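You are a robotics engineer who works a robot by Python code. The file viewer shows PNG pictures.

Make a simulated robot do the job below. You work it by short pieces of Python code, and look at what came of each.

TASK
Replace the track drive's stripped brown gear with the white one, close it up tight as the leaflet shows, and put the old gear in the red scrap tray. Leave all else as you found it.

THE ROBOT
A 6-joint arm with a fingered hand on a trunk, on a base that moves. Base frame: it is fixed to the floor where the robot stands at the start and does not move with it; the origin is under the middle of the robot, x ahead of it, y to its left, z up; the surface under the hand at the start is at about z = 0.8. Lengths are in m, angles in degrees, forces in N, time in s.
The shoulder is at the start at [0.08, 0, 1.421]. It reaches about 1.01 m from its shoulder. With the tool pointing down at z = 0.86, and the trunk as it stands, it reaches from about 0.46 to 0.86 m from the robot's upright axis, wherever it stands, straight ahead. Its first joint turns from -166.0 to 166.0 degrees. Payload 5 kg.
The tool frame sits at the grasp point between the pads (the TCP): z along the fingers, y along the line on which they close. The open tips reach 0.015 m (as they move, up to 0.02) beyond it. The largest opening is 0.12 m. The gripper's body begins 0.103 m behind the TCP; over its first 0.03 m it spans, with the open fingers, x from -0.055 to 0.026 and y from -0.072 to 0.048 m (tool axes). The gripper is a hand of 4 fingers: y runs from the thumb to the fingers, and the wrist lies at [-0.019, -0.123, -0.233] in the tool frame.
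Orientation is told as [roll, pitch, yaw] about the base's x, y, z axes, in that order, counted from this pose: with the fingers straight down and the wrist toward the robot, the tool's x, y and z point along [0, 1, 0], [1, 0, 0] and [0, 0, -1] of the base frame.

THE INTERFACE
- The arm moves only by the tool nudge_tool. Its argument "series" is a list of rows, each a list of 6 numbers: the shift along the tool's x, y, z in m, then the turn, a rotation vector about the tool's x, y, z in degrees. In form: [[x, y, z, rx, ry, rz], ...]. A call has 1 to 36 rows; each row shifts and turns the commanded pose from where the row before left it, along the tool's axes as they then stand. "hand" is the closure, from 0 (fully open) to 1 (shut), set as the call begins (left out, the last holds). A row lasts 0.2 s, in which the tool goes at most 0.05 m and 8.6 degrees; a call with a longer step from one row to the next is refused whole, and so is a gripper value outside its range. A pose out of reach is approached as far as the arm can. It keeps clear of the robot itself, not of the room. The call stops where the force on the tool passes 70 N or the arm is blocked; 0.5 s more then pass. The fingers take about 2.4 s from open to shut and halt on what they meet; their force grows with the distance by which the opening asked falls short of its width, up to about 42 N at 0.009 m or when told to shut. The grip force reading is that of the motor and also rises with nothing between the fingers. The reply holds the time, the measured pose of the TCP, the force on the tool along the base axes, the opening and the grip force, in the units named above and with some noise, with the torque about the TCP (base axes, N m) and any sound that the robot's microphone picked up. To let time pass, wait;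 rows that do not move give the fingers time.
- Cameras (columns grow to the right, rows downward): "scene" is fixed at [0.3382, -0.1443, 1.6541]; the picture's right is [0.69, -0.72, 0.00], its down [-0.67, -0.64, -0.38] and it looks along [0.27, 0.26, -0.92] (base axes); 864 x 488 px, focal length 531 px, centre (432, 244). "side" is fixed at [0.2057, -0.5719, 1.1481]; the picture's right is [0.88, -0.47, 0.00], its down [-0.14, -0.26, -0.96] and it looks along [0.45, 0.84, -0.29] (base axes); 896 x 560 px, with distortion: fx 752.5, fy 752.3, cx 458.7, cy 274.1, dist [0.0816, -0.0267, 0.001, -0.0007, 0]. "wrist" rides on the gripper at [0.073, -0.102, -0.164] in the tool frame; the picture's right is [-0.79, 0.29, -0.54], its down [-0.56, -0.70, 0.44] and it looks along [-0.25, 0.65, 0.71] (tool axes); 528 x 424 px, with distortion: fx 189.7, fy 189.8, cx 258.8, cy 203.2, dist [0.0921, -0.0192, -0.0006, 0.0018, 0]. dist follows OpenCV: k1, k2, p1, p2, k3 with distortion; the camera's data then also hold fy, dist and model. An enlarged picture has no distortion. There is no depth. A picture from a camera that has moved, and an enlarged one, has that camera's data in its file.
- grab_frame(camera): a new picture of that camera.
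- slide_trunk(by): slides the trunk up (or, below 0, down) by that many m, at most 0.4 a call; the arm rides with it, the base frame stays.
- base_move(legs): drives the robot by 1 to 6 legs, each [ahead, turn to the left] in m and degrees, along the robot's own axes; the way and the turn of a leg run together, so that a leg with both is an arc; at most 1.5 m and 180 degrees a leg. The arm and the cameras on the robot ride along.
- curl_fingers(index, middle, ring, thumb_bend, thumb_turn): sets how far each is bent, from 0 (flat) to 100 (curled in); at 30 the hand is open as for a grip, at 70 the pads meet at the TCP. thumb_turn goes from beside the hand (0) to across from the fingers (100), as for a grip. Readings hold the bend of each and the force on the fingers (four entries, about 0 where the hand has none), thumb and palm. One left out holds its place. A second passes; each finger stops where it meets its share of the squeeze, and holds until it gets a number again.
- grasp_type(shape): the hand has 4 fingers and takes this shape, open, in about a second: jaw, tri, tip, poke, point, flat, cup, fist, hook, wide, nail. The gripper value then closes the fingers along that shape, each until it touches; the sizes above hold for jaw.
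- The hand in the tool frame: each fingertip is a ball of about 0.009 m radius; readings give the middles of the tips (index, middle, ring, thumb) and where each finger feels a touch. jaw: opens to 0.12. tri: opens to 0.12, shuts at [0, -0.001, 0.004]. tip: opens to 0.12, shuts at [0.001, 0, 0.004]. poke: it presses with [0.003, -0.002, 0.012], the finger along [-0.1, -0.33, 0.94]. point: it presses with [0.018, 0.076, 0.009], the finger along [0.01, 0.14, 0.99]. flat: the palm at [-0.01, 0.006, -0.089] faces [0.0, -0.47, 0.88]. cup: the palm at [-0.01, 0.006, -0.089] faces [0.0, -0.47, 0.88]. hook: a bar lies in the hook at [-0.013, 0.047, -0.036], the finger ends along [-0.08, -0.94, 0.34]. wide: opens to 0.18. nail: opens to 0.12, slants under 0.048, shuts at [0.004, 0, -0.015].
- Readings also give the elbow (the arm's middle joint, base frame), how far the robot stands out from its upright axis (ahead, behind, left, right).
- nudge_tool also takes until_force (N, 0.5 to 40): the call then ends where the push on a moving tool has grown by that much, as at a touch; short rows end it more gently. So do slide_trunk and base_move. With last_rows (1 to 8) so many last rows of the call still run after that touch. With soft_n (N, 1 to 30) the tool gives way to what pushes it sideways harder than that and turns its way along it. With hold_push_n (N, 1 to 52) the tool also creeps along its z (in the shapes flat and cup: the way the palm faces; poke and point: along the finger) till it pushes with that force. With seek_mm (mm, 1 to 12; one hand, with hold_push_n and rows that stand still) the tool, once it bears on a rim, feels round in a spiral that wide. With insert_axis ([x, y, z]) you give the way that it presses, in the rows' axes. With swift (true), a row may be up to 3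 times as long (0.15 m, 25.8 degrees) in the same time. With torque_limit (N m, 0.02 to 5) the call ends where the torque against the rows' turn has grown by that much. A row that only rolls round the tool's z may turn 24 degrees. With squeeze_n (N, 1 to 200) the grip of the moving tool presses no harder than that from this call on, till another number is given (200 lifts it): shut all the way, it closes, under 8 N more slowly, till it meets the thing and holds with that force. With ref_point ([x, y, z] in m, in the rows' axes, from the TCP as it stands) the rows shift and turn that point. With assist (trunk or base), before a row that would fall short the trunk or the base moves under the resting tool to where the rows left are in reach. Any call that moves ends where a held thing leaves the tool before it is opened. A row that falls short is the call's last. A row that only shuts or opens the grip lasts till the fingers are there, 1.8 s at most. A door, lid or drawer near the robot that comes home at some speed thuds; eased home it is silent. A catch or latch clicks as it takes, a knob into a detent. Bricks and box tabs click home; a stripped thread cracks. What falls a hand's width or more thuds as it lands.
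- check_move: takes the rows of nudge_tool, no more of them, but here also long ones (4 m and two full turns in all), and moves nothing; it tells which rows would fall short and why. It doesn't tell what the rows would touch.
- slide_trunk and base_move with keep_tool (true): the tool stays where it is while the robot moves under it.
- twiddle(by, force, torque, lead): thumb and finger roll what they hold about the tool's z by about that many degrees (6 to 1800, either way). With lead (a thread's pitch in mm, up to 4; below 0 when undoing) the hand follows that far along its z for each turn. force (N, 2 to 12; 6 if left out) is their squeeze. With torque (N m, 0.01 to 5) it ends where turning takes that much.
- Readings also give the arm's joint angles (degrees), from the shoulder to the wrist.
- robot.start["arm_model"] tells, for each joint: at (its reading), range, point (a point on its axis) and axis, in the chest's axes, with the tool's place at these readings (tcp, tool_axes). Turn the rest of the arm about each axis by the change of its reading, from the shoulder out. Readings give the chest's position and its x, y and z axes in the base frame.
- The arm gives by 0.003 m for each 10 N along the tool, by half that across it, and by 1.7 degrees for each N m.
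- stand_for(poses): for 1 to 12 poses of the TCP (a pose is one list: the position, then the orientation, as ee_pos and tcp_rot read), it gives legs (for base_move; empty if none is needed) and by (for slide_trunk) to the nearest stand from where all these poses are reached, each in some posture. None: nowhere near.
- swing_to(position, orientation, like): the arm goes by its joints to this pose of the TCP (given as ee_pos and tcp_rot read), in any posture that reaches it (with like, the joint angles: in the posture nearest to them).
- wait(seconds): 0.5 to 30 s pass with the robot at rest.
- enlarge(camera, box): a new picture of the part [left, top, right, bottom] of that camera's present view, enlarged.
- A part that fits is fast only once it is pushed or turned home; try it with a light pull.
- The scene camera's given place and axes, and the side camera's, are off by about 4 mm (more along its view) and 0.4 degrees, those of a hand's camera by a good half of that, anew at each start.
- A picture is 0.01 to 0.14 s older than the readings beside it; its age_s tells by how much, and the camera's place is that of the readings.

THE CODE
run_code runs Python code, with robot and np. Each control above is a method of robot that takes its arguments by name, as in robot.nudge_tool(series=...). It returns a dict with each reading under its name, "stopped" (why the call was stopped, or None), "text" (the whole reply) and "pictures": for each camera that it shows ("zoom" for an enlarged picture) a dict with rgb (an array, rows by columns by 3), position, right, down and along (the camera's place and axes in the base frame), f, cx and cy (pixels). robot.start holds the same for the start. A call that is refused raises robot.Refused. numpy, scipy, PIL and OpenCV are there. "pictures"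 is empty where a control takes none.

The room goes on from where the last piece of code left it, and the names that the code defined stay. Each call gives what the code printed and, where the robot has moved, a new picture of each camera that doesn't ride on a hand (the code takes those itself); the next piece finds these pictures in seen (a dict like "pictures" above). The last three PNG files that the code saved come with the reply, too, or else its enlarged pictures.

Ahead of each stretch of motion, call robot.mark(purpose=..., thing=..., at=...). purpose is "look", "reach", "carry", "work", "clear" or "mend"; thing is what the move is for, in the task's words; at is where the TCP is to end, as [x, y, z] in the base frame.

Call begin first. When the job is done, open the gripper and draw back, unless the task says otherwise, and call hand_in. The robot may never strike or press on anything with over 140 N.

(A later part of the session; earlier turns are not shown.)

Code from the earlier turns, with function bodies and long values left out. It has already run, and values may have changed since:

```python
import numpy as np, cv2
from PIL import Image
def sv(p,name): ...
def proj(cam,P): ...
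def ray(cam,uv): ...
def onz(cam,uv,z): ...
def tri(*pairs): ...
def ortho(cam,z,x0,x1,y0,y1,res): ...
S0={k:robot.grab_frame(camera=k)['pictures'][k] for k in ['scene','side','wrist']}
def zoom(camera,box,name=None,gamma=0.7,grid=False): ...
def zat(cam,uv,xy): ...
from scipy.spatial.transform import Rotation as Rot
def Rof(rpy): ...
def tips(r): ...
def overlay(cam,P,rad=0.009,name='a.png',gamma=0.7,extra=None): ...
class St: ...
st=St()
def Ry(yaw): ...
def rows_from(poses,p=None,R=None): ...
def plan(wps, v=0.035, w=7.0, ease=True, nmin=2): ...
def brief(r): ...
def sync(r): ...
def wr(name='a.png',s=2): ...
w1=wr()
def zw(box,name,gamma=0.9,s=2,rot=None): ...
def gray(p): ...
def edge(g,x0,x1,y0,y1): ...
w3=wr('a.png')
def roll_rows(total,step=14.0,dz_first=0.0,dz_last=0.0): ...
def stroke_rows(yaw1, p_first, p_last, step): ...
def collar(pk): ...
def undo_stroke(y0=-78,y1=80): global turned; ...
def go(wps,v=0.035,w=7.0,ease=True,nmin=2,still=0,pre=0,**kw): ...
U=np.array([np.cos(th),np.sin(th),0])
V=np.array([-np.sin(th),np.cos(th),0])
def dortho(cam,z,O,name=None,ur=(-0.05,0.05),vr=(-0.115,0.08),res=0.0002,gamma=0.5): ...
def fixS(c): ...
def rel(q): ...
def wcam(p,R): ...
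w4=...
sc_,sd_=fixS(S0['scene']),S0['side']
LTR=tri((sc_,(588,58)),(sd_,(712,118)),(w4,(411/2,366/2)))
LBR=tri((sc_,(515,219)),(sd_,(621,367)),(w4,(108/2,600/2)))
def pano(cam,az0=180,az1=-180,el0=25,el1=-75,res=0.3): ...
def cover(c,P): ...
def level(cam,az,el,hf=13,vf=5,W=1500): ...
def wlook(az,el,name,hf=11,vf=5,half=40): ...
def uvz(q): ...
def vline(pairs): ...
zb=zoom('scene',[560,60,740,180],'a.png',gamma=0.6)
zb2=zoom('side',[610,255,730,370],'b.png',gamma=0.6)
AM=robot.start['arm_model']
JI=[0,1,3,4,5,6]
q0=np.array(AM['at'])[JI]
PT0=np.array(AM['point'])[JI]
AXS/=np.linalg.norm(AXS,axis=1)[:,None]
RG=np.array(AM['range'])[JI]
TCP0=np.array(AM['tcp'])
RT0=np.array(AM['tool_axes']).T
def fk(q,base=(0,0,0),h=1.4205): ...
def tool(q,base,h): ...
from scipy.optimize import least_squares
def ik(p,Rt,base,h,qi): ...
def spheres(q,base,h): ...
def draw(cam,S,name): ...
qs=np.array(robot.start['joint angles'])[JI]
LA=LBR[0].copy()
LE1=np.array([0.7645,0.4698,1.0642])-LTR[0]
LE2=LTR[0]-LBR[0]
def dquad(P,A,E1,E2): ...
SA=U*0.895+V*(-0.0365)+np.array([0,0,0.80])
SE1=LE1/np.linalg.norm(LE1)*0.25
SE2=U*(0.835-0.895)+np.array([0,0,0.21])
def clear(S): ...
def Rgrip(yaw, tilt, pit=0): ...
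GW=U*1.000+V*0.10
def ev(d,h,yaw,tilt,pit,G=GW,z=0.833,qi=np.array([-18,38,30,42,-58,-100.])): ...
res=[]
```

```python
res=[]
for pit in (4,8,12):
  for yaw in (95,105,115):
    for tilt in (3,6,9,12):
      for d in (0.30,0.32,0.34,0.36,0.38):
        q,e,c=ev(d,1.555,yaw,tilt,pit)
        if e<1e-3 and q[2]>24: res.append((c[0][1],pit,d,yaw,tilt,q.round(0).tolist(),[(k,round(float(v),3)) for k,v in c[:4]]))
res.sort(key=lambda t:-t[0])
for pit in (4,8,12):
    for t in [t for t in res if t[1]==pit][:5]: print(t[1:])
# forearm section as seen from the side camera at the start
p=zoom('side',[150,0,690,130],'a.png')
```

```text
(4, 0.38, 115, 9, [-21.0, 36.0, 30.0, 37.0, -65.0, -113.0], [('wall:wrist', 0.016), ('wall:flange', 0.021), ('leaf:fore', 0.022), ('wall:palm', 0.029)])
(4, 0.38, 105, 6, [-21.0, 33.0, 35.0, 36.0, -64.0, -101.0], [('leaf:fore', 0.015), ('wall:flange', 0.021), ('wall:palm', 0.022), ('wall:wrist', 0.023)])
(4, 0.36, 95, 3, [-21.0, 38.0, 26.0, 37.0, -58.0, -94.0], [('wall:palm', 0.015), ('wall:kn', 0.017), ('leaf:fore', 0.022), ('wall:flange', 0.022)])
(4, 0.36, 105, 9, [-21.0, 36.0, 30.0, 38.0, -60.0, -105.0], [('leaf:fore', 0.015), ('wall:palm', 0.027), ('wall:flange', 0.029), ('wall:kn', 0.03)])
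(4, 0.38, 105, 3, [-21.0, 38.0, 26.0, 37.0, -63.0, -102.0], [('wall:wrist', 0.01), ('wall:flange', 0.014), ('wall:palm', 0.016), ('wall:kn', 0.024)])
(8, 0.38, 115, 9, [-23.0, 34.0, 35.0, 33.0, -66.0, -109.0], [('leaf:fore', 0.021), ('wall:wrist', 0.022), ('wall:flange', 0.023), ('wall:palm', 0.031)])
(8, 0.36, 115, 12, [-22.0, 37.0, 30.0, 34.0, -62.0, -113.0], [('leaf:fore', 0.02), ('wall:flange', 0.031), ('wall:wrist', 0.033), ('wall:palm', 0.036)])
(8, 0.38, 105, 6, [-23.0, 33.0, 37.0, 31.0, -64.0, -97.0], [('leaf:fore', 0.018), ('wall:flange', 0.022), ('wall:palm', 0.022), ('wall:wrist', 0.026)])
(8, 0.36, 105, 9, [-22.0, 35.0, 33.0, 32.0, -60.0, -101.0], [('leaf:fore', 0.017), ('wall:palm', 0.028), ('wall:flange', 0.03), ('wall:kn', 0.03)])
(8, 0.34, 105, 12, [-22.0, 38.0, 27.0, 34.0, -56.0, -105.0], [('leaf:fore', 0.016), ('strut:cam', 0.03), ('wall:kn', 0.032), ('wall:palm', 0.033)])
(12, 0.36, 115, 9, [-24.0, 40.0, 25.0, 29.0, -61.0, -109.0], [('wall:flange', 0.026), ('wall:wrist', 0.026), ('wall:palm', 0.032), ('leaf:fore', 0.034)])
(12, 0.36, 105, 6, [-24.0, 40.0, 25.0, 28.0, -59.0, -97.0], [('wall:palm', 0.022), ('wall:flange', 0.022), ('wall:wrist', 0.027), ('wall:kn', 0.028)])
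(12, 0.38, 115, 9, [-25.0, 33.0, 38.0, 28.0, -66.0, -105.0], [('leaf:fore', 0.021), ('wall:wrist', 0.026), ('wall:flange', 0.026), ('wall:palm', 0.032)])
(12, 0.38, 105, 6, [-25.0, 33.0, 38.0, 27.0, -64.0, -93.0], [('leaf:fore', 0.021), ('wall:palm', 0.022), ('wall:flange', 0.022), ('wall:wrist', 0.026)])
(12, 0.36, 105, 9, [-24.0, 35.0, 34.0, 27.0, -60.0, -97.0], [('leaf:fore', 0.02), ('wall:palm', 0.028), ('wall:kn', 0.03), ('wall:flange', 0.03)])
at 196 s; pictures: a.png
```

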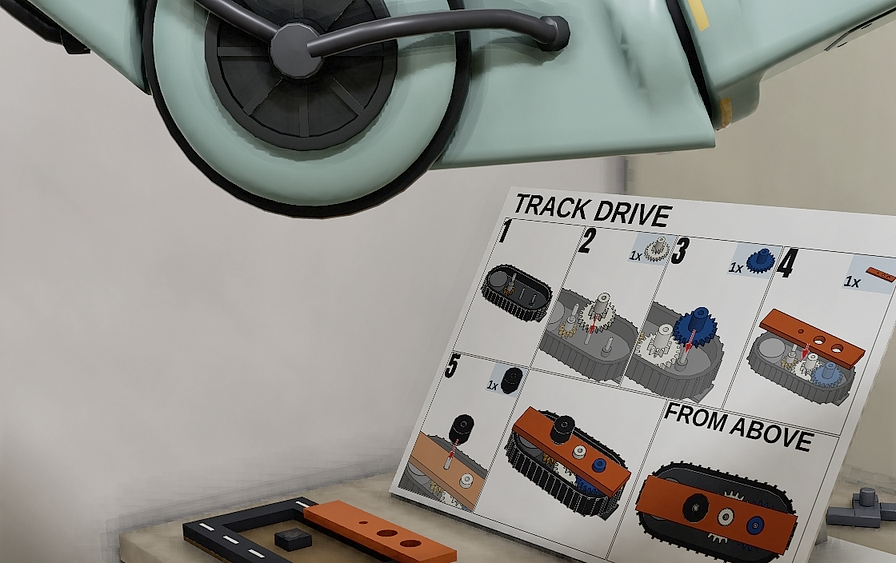

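```python
qi=np.array([-21,35,32,36,-63,-103.])
for z in (0.833,0.86,0.9,0.95,1.0,1.05,1.10,1.13,1.16):
    q,e,c=ev(0.37,1.555,108,7,5,z=z,qi=qi); qi=q
    print(z,q.round(0),round(e,4),[(k,round(float(v),3)) for k,v in c[:3]])
Rh=Rgrip(108,7,5); c=wcam([GW[0],GW[1],1.13],Rh); print(uvz(c['position']),proj(c,[GW[0],GW[1],0.82]),cover(c,np.array([[GW[0],GW[1],0.82]])))
print(st.last['trunk travel left (down, up)'],st.last['chest position'],st.last['robot x, y, heading'])
```

```text
0.833 [ -21.   37.   28.   36.  -62. -106.] 0.0 [('wall:wrist', 0.021), ('wall:flange', 0.022), ('leaf:fore', 0.023)]
0.86 [ -21.   33.   41.   34.  -69. -100.] 0.0 [('wall:flange', 0.022), ('wall:wrist', 0.024), ('wall:palm', 0.024)]
0.9 [-21.  30.  54.  33. -77. -95.] 0.0 [('wall:flange', 0.022), ('wall:wrist', 0.022), ('wall:palm', 0.024)]
0.95 [-21.  28.  64.  32. -85. -90.] 0.0 [('wall:wrist', 0.02), ('wall:flange', 0.022), ('wall:palm', 0.024)]
1.0 [-21.  28.  73.  32. -92. -86.] 0.0 [('wall:wrist', 0.018), ('wall:flange', 0.022), ('wall:palm', 0.024)]
1.05 [-21.  30.  79.  32. -99. -82.] 0.0 [('wall:wrist', 0.017), ('wall:flange', 0.022), ('wall:palm', 0.024)]
1.1 [ -21.   32.   84.   33. -105.  -78.] 0.0 [('wall:wrist', 0.015), ('wall:flange', 0.022), ('wall:palm', 0.024)]
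1.13 [ -21.   33.   87.   34. -108.  -75.] 0.0 [('wall:wrist', 0.014), ('wall:flange', 0.022), ('wall:palm', 0.024)]
1.16 [ -21.   35.   89.   34. -112.  -73.] 0.0 [('wall:wrist', 0.013), ('wall:flange', 0.022), ('wall:palm', 0.024)]
[0.9173 0.0026 1.2922] [[172.36726185 265.92789749]] [ True]
[-0.7, 0.14] [-0.0019, 0.0001, 1.4189] [-0.0018, 0.005, -0.1]
at 196 s; pictures: none, as the robot has not moved
```

```python
HV=U*0.965+V*0.10+np.array([0,0,1.135]); print(HV)
robot.mark(purpose='reach',thing='white gear behind the leaflet',at=[GW[0],GW[1],0.833])
r=robot.slide_trunk(by=0.136); brief(r); st.p=st.p+np.array([0,0,0.136]); print(r['chest position'])
wp1=[([0.56,-0.30,1.28],Rof([-12,-22,-70])),([0.62,-0.08,1.21],Rof([0,-3,-5]))]
wp2=[([0.60,0.13,1.16],Rgrip(55,3,2)),(HV-np.array([0.37,0,0]),Rh)]
rows,poses=plan(wp1+wp2,v=0.04,w=7.6); print(len(rows))
t=robot.check_move(series=rows[:36])['text']; print(t)
# model check of the whole way
q=np.array(r['joint angles'])[JI]; worst=9
for p_,R_ in poses:
    q,e=ik(p_,R_,(0,0,0),1.555,q); c=clear(spheres(q,(0,0,0),1.555)); worst=min(worst,c[0][1])
    if e>1e-3: print('short',p_.round(2),q.round(0),e)
print(worst,q.round(0))
```

```text
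[0.92312127 0.29844954 1.135     ]
t 198.2 pos [0.4483, -0.4518, 1.3352] rot [-30.5, -45.3, -119.1] F [0.1, -0.5, -0.4] T [0.03, 0.0, -0.02] w 0.024 gf 0.0 ff [0.0, 0.0, 0.0, 0.0, 0.0, 0.0] stopped None
[0.0013, 0.0, 1.5564]
42
every row is in reach
fingertips at the last pose, as now bent (base frame): [[0.552, 0.269, 1.132], [0.574, 0.271, 1.135], [0.59, 0.247, 1.208], [0.565, 0.228, 1.138]]
short [ 0.45 -0.45  1.34] [  27.   45.   69.  -97. -115.   44.] 0.017127074715272257
0.1306450933834303 [ -22.   29.   95.   34. -111.  -72.]
at 198 s; pictures: scene, side
```

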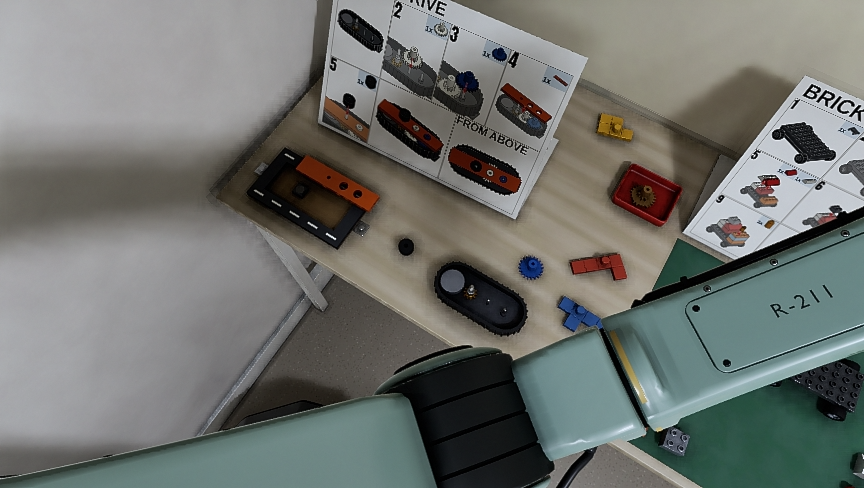

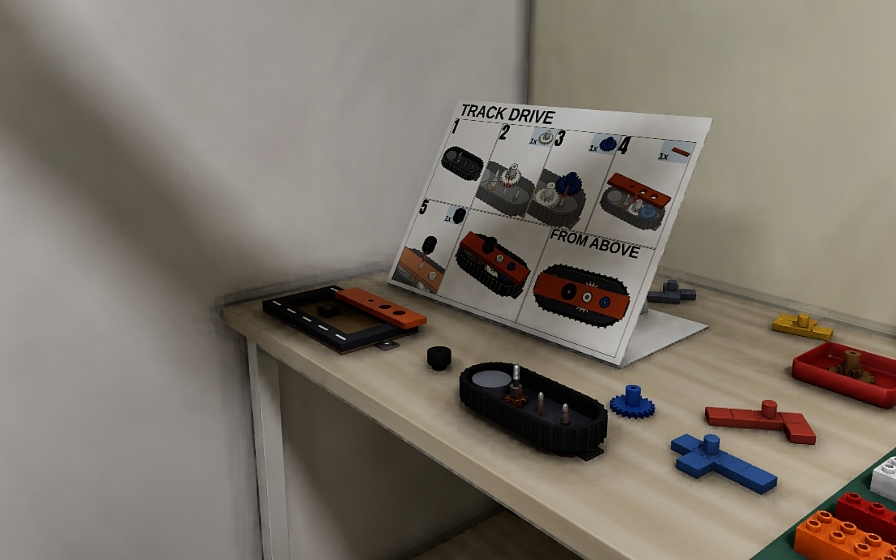

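```python
r=go(wp1,v=0.04,w=7.6)
if not r['stopped']: r=go(wp2,v=0.04,w=7.6,hand=0.76)
print(r['joint angles'],r['elbow'],r['stands out'],r['chest position'])
w9=wr('a.png')
```

```text
t 203.2 pos [0.6159, -0.0787, 1.2095] rot [-0.1, -2.8, -4.7] F [-0.6, 0.3, 0.1] T [-0.01, 0.01, -0.02] w 0.024 gf 0.1 ff [0.1, 0.0, 0.0, 0.0, 0.0, 0.0] stopped None
    joints allow a turn about the tool's z of: [60.0, -50.0]
    cmd [ 0.62 -0.08  1.21] err mm [-4.1  1.3 -0.5]
t 207.3 pos [0.5458, 0.2963, 1.1335] rot [-6.8, 5.0, 108.4] F [0.0, 0.0, 0.2] T [-0.06, -0.02, 0.01] w 0.0288 gf 0.0 ff [0.0, 0.0, 0.0, 0.0, 0.1, 0.1] stopped None
    joints allow a turn about the tool's z of: [160.0, 0.0]
    cmd [0.5531 0.2984 1.135 ] err mm [-7.3 -2.1 -1.5]
[-21.9, 28.3, 0.0, 96.2, 34.4, -111.8, -72.3] [0.2915, 0.0852, 1.2152] [0.628, 0.296, 0.372, 0.338] [-0.0005, 0.0012, 1.5556]
at 207 s; pictures: scene, side, a.png
```

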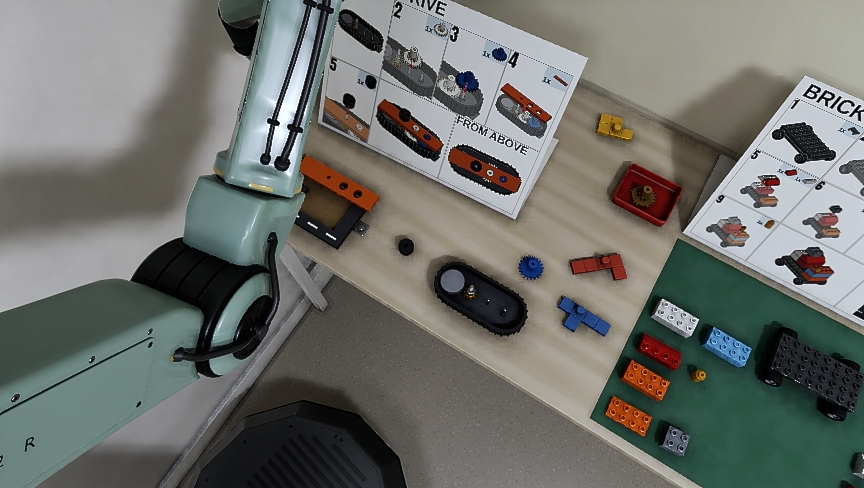

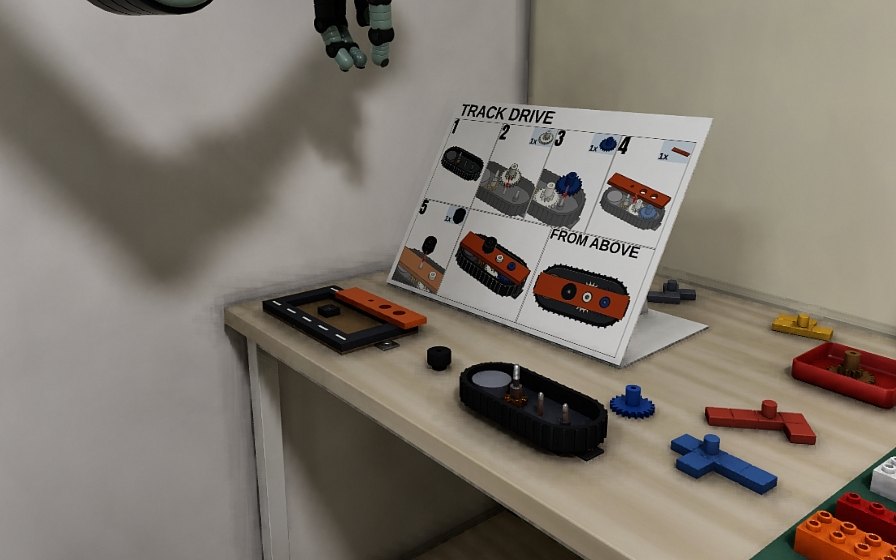

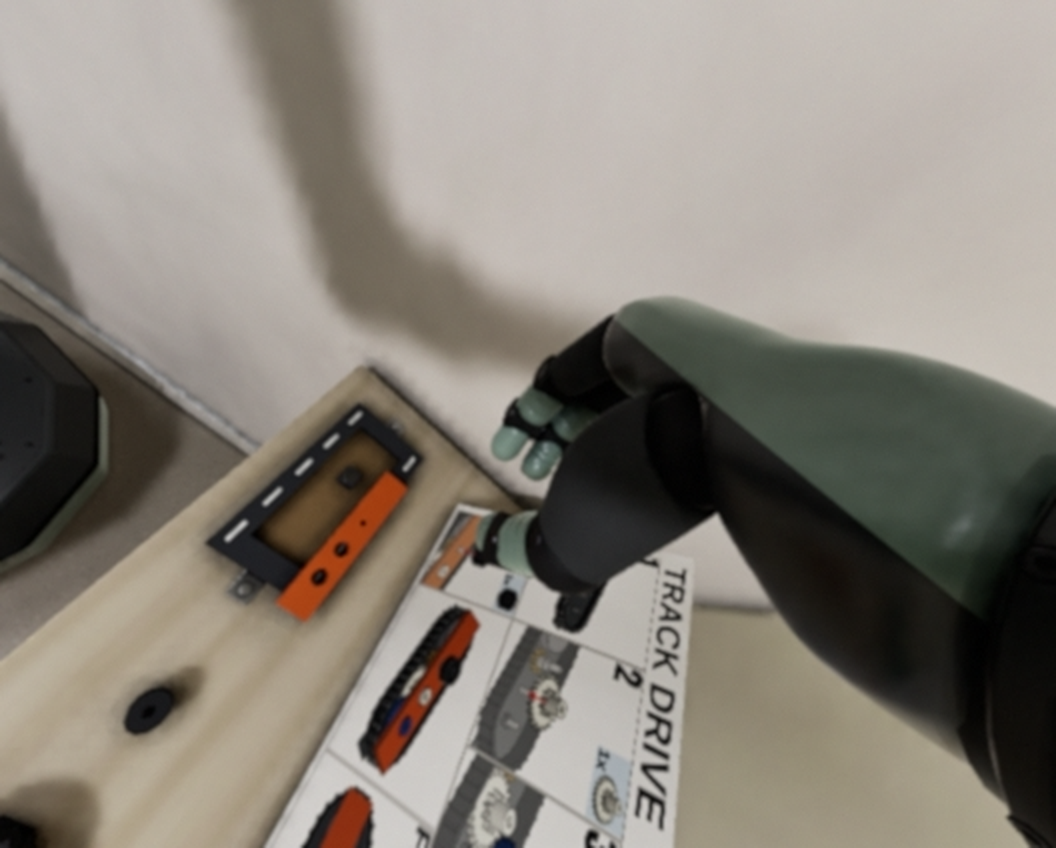

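```python
r=robot.base_move(legs=[[0.37,0]]); brief(r); st.last=r
print(r['robot x, y, heading'],r['chest position'],r['chest axes'],r['joint angles'])
sync(r)
w10=wr('a.png')
p=zoom('side',[560,0,760,140]); overlay(p,tips(r)[[0,1,3]],name='b.png')
```

```text
t 214.0 pos [0.8499, 0.2978, 1.134] rot [-6.8, 4.9, 108.2] F [-0.6, -0.7, 1.1] T [0.01, 0.02, -0.01] w 0.0288 gf 0.1 ff [0.0, 0.1, 0.1, 0.0, 0.0, 0.0] stopped stopped in leg 1: the robot was blocked (the scanner: something stands in the base's way); the commanded pose is now the measured one
    stops so far: 1 | stopped in leg 1: the robot was blocked (the scanner: something stands in the base's way); the commanded pose is now the measured one
[0.3022, 0.0026, -0.0] [0.3031, 0.001, 1.5559] [[1.0, 0.0001, 0.0], [-0.0001, 1.0, -0.0001], [0.0, 0.0001, 1.0]] [-21.9, 28.3, 0.0, 96.3, 34.5, -111.9, -72.2]
at 214 s; pictures: scene, side, a.png, b.png
```

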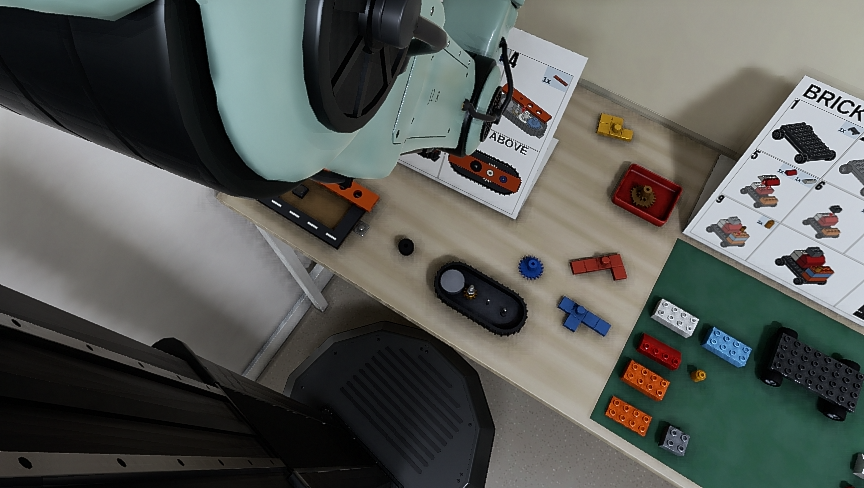

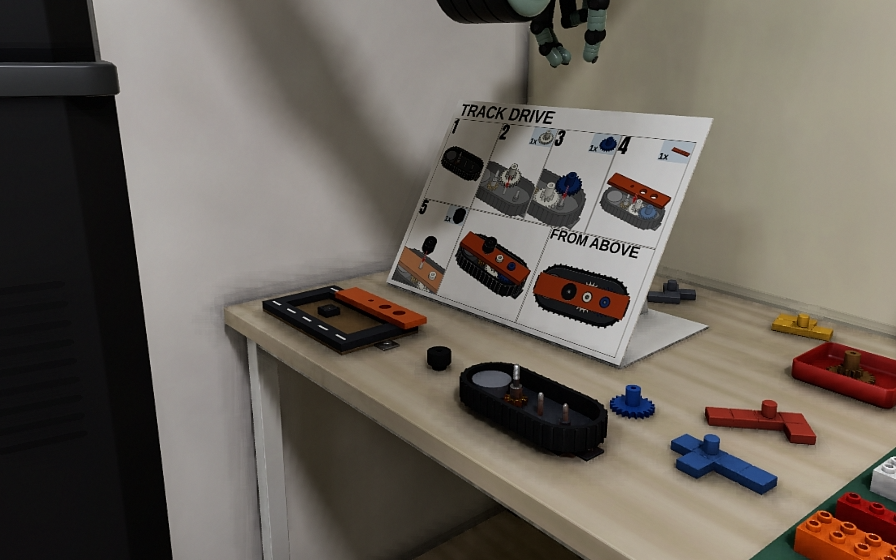

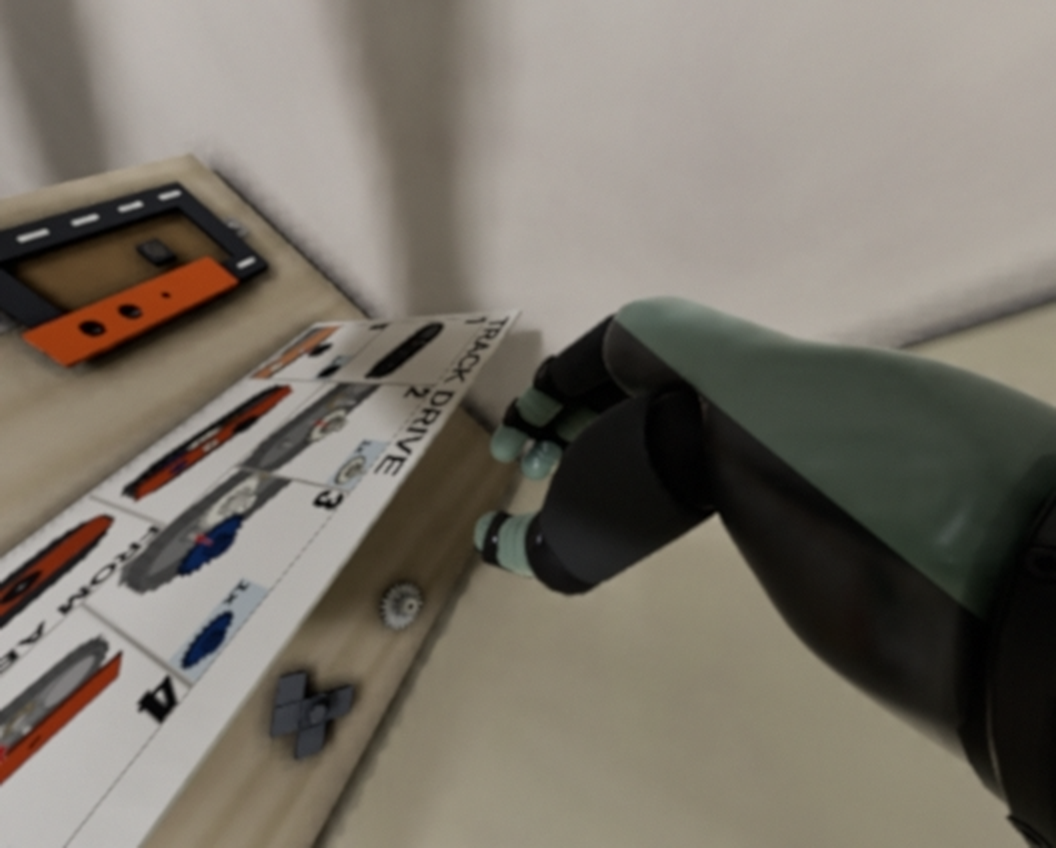

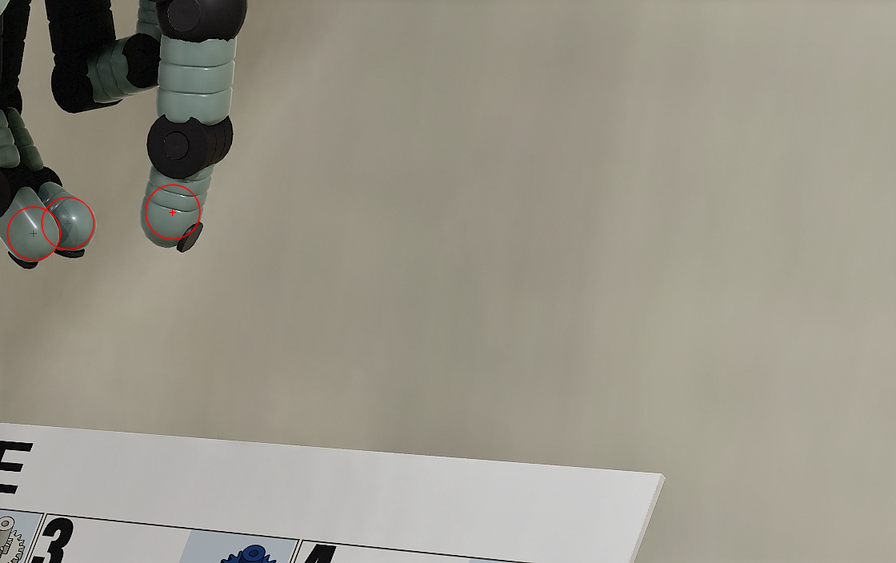

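```python
pw=zw([165,270,240,335],'a.png',gamma=0.7)
print('leg foot',uvz(onz(sc_,(322,308),0.0)),onz(sc_,(322,308),0.0).round(3))
pz=zoom('scene',[240,290,520,488],'b.png',gamma=0.5); pz2=zoom('side',[200,380,620,560],'c.png',gamma=0.45)
print(r['stands out'])
```

```text
leg foot [0.5045 0.3308 0.    ] [0.425 0.428 0.   ]
[0.628, 0.296, 0.372, 0.338]
at 214 s; pictures: a.png, b.png, c.png
```

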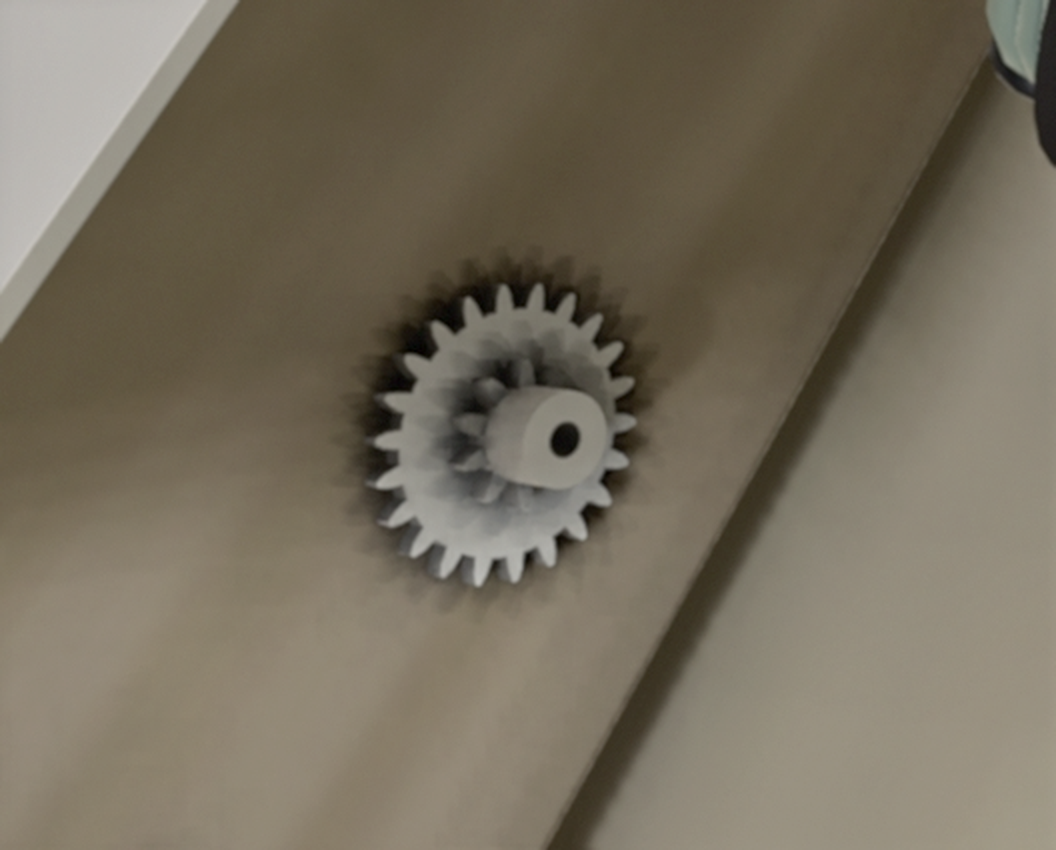

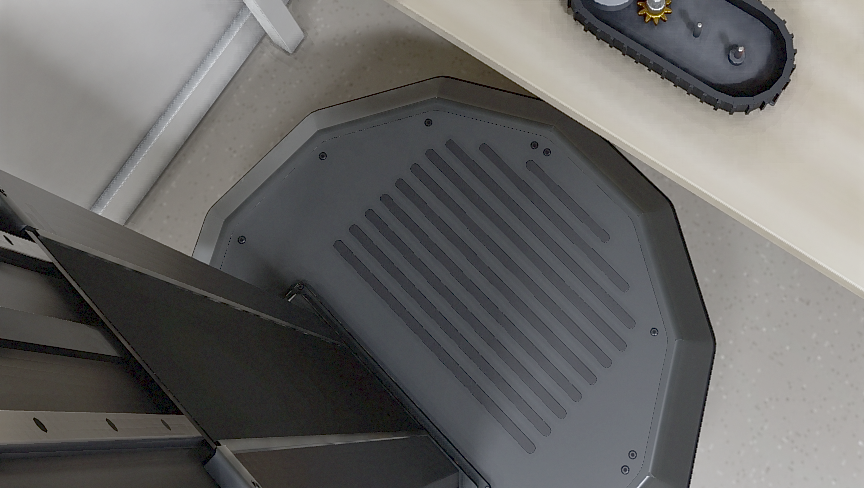

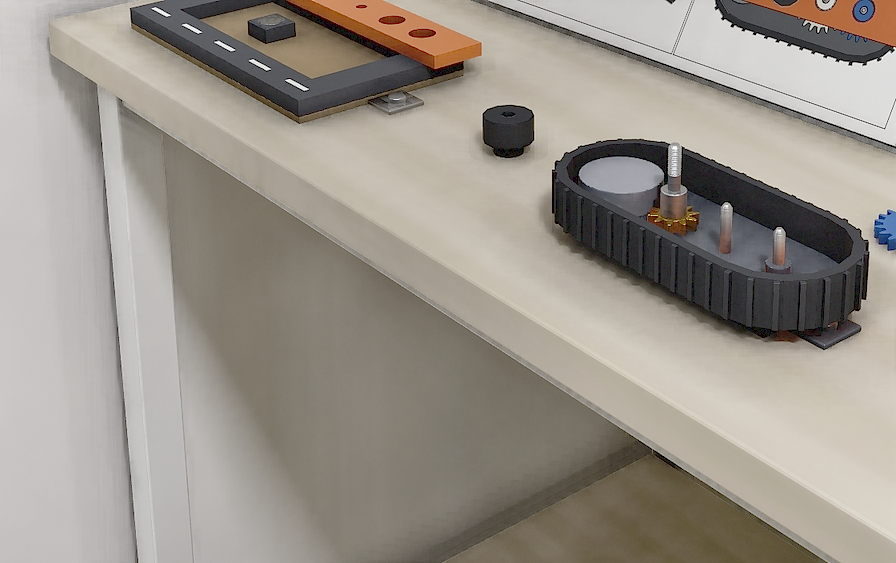

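```python
g1=onz(pw,(565/2,439/2),0.8325); g2=onz(pw,(503/2,436/2),0.806); print(g1,uvz(g1),uvz(g2))
print('table back',uvz(onz(pw,(770/2,445/2),0.8)))
print('leaflet top edge',uvz(onz(w10,(300/2,625/2),1.064)),uvz(onz(w10,(520/2,312/2),1.064)))
q_,e_=vline([(S0['side'],(528,50)),(w4,(345/2,100/2)),(w3,(930/2,42/2)),(w10,(950/2,322/2))]); print(uvz(q_),e_)
GW=(g1+g2)/2; GW[2]=0
def ev(d,h,yaw,tilt,pit,G=None,z=0.833,qi=np.array([-18,38,30,42,-58,-100.]),base=None):
    G=GW if G is None else G; b=(d,0.001,0) if base is None else base
    R=Rgrip(yaw,tilt,pit); q,e=ik(np.array([G[0],G[1],z]),R,b,h,qi); return q,e,clear(spheres(q,b,h))
res=[]
for pit in (5,10,15,20):
  for yaw in (90,105,120):
    for tilt in (3,7,11,15):
      for h in np.arange(1.44,1.561,0.015):
        q,e,c=ev(0.303,h,yaw,tilt,pit)
        if e<1e-3 and q[2]>22: res.append((c[0][1],pit,round(h,3),yaw,tilt,q.round(0).tolist(),[(k,round(float(v),3)) for k,v in c[:4]]))
res.sort(key=lambda t:-t[0])
for pit in (5,10,15,20):
    for t in [t for t in res if t[1]==pit][:4]: print(t[1:])
```

```text
[0.96029902 0.29882881 0.8325    ] [1.0014 0.0926 0.8325] [1.0019 0.0917 0.806 ]
table back [1.0512 0.1173 0.8   ]
leaflet top edge [0.8633 0.0226 1.064 ] [0.8484 0.2987 1.064 ]
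[1.0682 0.3757 0.    ] [-0.00077228  0.00361759  0.00154673 -0.00435252]
(5, np.float64(1.455), 105, 3, [-18.0, 48.0, 25.0, 34.0, -72.0, -98.0], [('leaf:fore', 0.01), ('wall:wrist', 0.01), ('wall:flange', 0.012), ('wall:palm', 0.014)])
(5, np.float64(1.485), 120, 15, [-18.0, 45.0, 25.0, 37.0, -69.0, -122.0], [('leaf:fore', 0.006), ('wall:wrist', 0.029), ('wall:flange', 0.031), ('wall:palm', 0.038)])
(5, np.float64(1.5), 105, 11, [-18.0, 43.0, 28.0, 36.0, -63.0, -105.0], [('leaf:fore', 0.005), ('wall:palm', 0.03), ('wall:kn', 0.03), ('wall:flange', 0.033)])
(5, np.float64(1.515), 90, 7, [-19.0, 41.0, 27.0, 34.0, -57.0, -90.0], [('leaf:fore', 0.005), ('wall:kn', 0.017), ('wall:palm', 0.02), ('strut:cam', 0.026)])
(10, np.float64(1.485), 105, 7, [-20.0, 46.0, 26.0, 29.0, -66.0, -98.0], [('leaf:fore', 0.016), ('wall:palm', 0.022), ('wall:flange', 0.023), ('wall:kn', 0.027)])
(10, np.float64(1.515), 90, 7, [-21.0, 43.0, 26.0, 28.0, -56.0, -85.0], [('leaf:fore', 0.014), ('wall:kn', 0.016), ('wall:palm', 0.018), ('wall:flange', 0.031)])
(10, np.float64(1.5), 120, 15, [-20.0, 45.0, 24.0, 33.0, -65.0, -120.0], [('leaf:fore', 0.014), ('wall:flange', 0.035), ('wall:wrist', 0.037), ('wall:palm', 0.041)])
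(10, np.float64(1.455), 105, 3, [-20.0, 47.0, 28.0, 28.0, -72.0, -94.0], [('leaf:fore', 0.011), ('wall:wrist', 0.013), ('wall:flange', 0.013), ('wall:palm', 0.015)])
(15, np.float64(1.515), 105, 11, [-22.0, 45.0, 23.0, 25.0, -58.0, -99.0], [('leaf:fore', 0.023), ('wall:kn', 0.03), ('wall:palm', 0.031), ('wall:flange', 0.034)])
(15, np.float64(1.485), 105, 7, [-22.0, 45.0, 27.0, 23.0, -66.0, -94.0], [('leaf:fore', 0.019), ('wall:palm', 0.023), ('wall:flange', 0.024), ('wall:kn', 0.027)])
(15, np.float64(1.53), 90, 11, [-23.0, 42.0, 25.0, 21.0, -52.0, -83.0], [('leaf:fore', 0.018), ('wall:kn', 0.019), ('wall:palm', 0.023), ('strut:cam', 0.025)])
(15, np.float64(1.485), 120, 11, [-22.0, 45.0, 28.0, 25.0, -69.0, -112.0], [('leaf:fore', 0.018), ('wall:flange', 0.029), ('wall:wrist', 0.03), ('wall:palm', 0.037)])
(20, np.float64(1.5), 120, 11, [-24.0, 47.0, 23.0, 20.0, -64.0, -110.0], [('leaf:fore', 0.027), ('wall:flange', 0.033), ('wall:wrist', 0.035), ('wall:palm', 0.04)])
(20, np.float64(1.485), 105, 7, [-24.0, 46.0, 27.0, 18.0, -65.0, -90.0], [('leaf:fore', 0.023), ('wall:palm', 0.023), ('wall:flange', 0.024), ('wall:kn', 0.027)])
(20, np.float64(1.47), 120, 7, [-24.0, 48.0, 26.0, 19.0, -71.0, -105.0], [('wall:wrist', 0.019), ('leaf:fore', 0.023), ('wall:flange', 0.024), ('wall:palm', 0.032)])
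(20, np.float64(1.53), 105, 15, [-25.0, 42.0, 27.0, 19.0, -55.0, -97.0], [('leaf:fore', 0.018), ('strut:cam', 0.027), ('leaf:cam', 0.033), ('wall:kn', 0.034)])
at 214 s; pictures: none, as the robot has not moved
```

```python
BASE=(0.3031,0.001,0.0)
for h in (1.46,1.47,1.475,1.48):
    q,e,c=ev(0.3031,h,105,6,8,z=0.830); print(h,q.round(0),round(e,4),[(k,round(float(v),3)) for k,v in c[:4]])
Rg=Rgrip(105,6,8)
def simpath(poses,base,h,q):
    worst=None
    for p_,R_ in poses:
        q,e=ik(p_,R_,base,h,q); c=clear(spheres(q,base,h))
        print(p_.round(3),q.round(0),round(e,3),[(k,round(float(v),3)) for k,v in c[:3]])
    return q
Gs=GW-U*0.008
wps=[([Gs[0]-0.02,Gs[1]-0.004,1.125],Rg),([Gs[0],Gs[1],1.07],Rg),([Gs[0],Gs[1],0.96],Rg)]
rows,poses=plan(wps,v=0.025)
simpath(poses,BASE,1.556,np.array(st.last['joint angles'])[JI]); print(robot.check_move(series=rows)['text'])
```

```text
1.46 [-19.  44.  33.  30. -72. -96.] 0.0 [('leaf:fore', -0.001), ('wall:flange', 0.02), ('wall:palm', 0.02), ('wall:wrist', 0.025)]
1.47 [-19.  45.  28.  31. -69. -98.] 0.0 [('leaf:fore', 0.007), ('wall:flange', 0.02), ('wall:palm', 0.02), ('wall:wrist', 0.024)]
1.475 [-19.  46.  25.  31. -67. -99.] 0.0 [('leaf:fore', 0.012), ('wall:flange', 0.02), ('wall:palm', 0.02), ('wall:wrist', 0.023)]
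1.48 [ -19.   48.   21.   32.  -65. -101.] 0.0 [('leaf:fore', 0.017), ('wall:flange', 0.02), ('wall:palm', 0.02), ('wall:wrist', 0.023)]
[0.856 0.297 1.134] [ -22.   29.   95.   34. -112.  -72.] 0.0 [('leaf:kn', 0.087), ('wall:wrist', 0.113), ('wall:flange', 0.122)]
[0.874 0.296 1.134] [ -21.   31.   91.   33. -111.  -74.] 0.0 [('leaf:kn', 0.092), ('wall:wrist', 0.097), ('wall:flange', 0.105)]
[0.9   0.294 1.132] [ -20.   34.   86.   32. -109.  -75.] 0.0 [('wall:wrist', 0.074), ('wall:flange', 0.08), ('wall:palm', 0.082)]
[0.922 0.293 1.128] [ -20.   37.   81.   31. -107.  -76.] 0.0 [('wall:wrist', 0.055), ('wall:flange', 0.059), ('wall:palm', 0.06)]
[0.936 0.293 1.123] [ -20.   38.   77.   30. -105.  -77.] 0.0 [('wall:wrist', 0.042), ('wall:flange', 0.046), ('wall:palm', 0.046)]
[0.947 0.295 1.102] [ -20.   39.   72.   29. -101.  -79.] 0.0 [('wall:wrist', 0.032), ('wall:flange', 0.034), ('wall:palm', 0.035)]
[0.953 0.297 1.074] [-20.  39.  67.  29. -97. -82.] 0.0 [('wall:wrist', 0.027), ('wall:flange', 0.028), ('wall:palm', 0.028)]
[0.953 0.297 1.05 ] [-20.  39.  64.  29. -94. -84.] 0.0 [('wall:wrist', 0.027), ('wall:flange', 0.028), ('wall:palm', 0.028)]
[0.953 0.297 1.026] [-20.  38.  61.  29. -91. -85.] 0.0 [('wall:wrist', 0.028), ('wall:flange', 0.028), ('wall:palm', 0.028)]
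[0.953 0.297 1.002] [-20.  38.  57.  29. -87. -87.] 0.0 [('wall:flange', 0.028), ('wall:palm', 0.028), ('wall:wrist', 0.029)]
[0.953 0.297 0.979] [-20.  38.  52.  29. -84. -89.] 0.0 [('wall:flange', 0.028), ('wall:palm', 0.028), ('wall:wrist', 0.03)]
[0.953 0.297 0.965] [-20.  39.  49.  29. -81. -91.] 0.0 [('wall:flange', 0.028), ('wall:palm', 0.028), ('wall:wrist', 0.03)]
[0.953 0.297 0.96 ] [-20.  39.  48.  29. -81. -91.] 0.0 [('wall:flange', 0.028), ('wall:palm', 0.028), ('wall:wrist', 0.03)]
every row is in reach
fingertips at the last pose, as now bent (base frame): [[0.937, 0.315, 0.95], [0.957, 0.322, 0.954], [0.977, 0.305, 1.029], [0.959, 0.272, 0.96]]
at 214 s; pictures: scene, side
```

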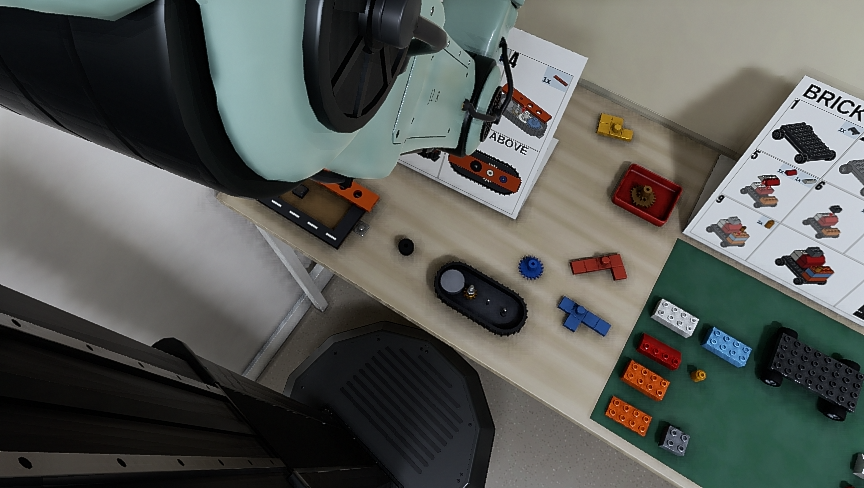

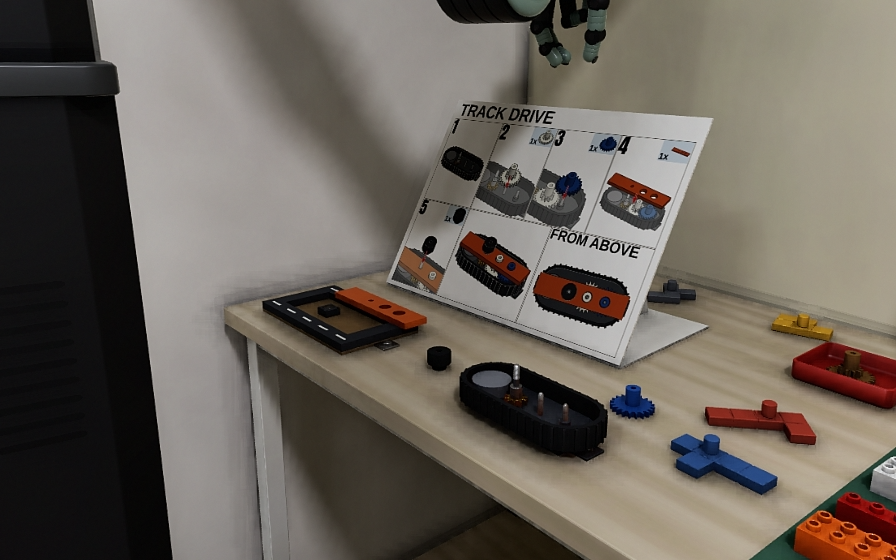

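```python
robot.mark(purpose='reach',thing='white gear behind the leaflet',at=[GW[0],GW[1],0.83])
r=go(wps,v=0.02,still=1); print(r['joint angles'],r['chest position'],r['fingertips'])
w11=wr('a.png')
u,v=proj(w11,[GW[0],GW[1],0.82])[0]; pw2=zw([u-44,v-35,u+44,v+35],'b.png',gamma=0.7)
p=zoom('side',[480,0,760,175],'c.png')
```

```text
t 217.8 pos [0.9523, 0.2955, 0.959] rot [-6.0, 8.0, 105.0] F [-0.9, 0.1, -0.1] T [0.02, 0.01, 0.01] w 0.0288 gf 0.1 ff [0.0, 0.0, 0.0, 0.0, 0.0, 0.0] stopped None
    joints allow a turn about the tool's z of: [170.0, -20.0] | stops so far: 1
    cmd [0.9528 0.2968 0.96  ] err mm [-0.5 -1.3 -1. ]
[-19.6, 39.0, 0.0, 48.0, 29.0, -80.5, -91.1] [0.3032, 0.0009, 1.5559] [[0.0116, 0.0231, 0.0046], [-0.0105, 0.0247, 0.0041], [-0.0336, -0.0077, -0.066], [-0.0001, -0.0255, 0.0028]]
at 218 s; pictures: scene, side, a.png, b.png, c.png
```

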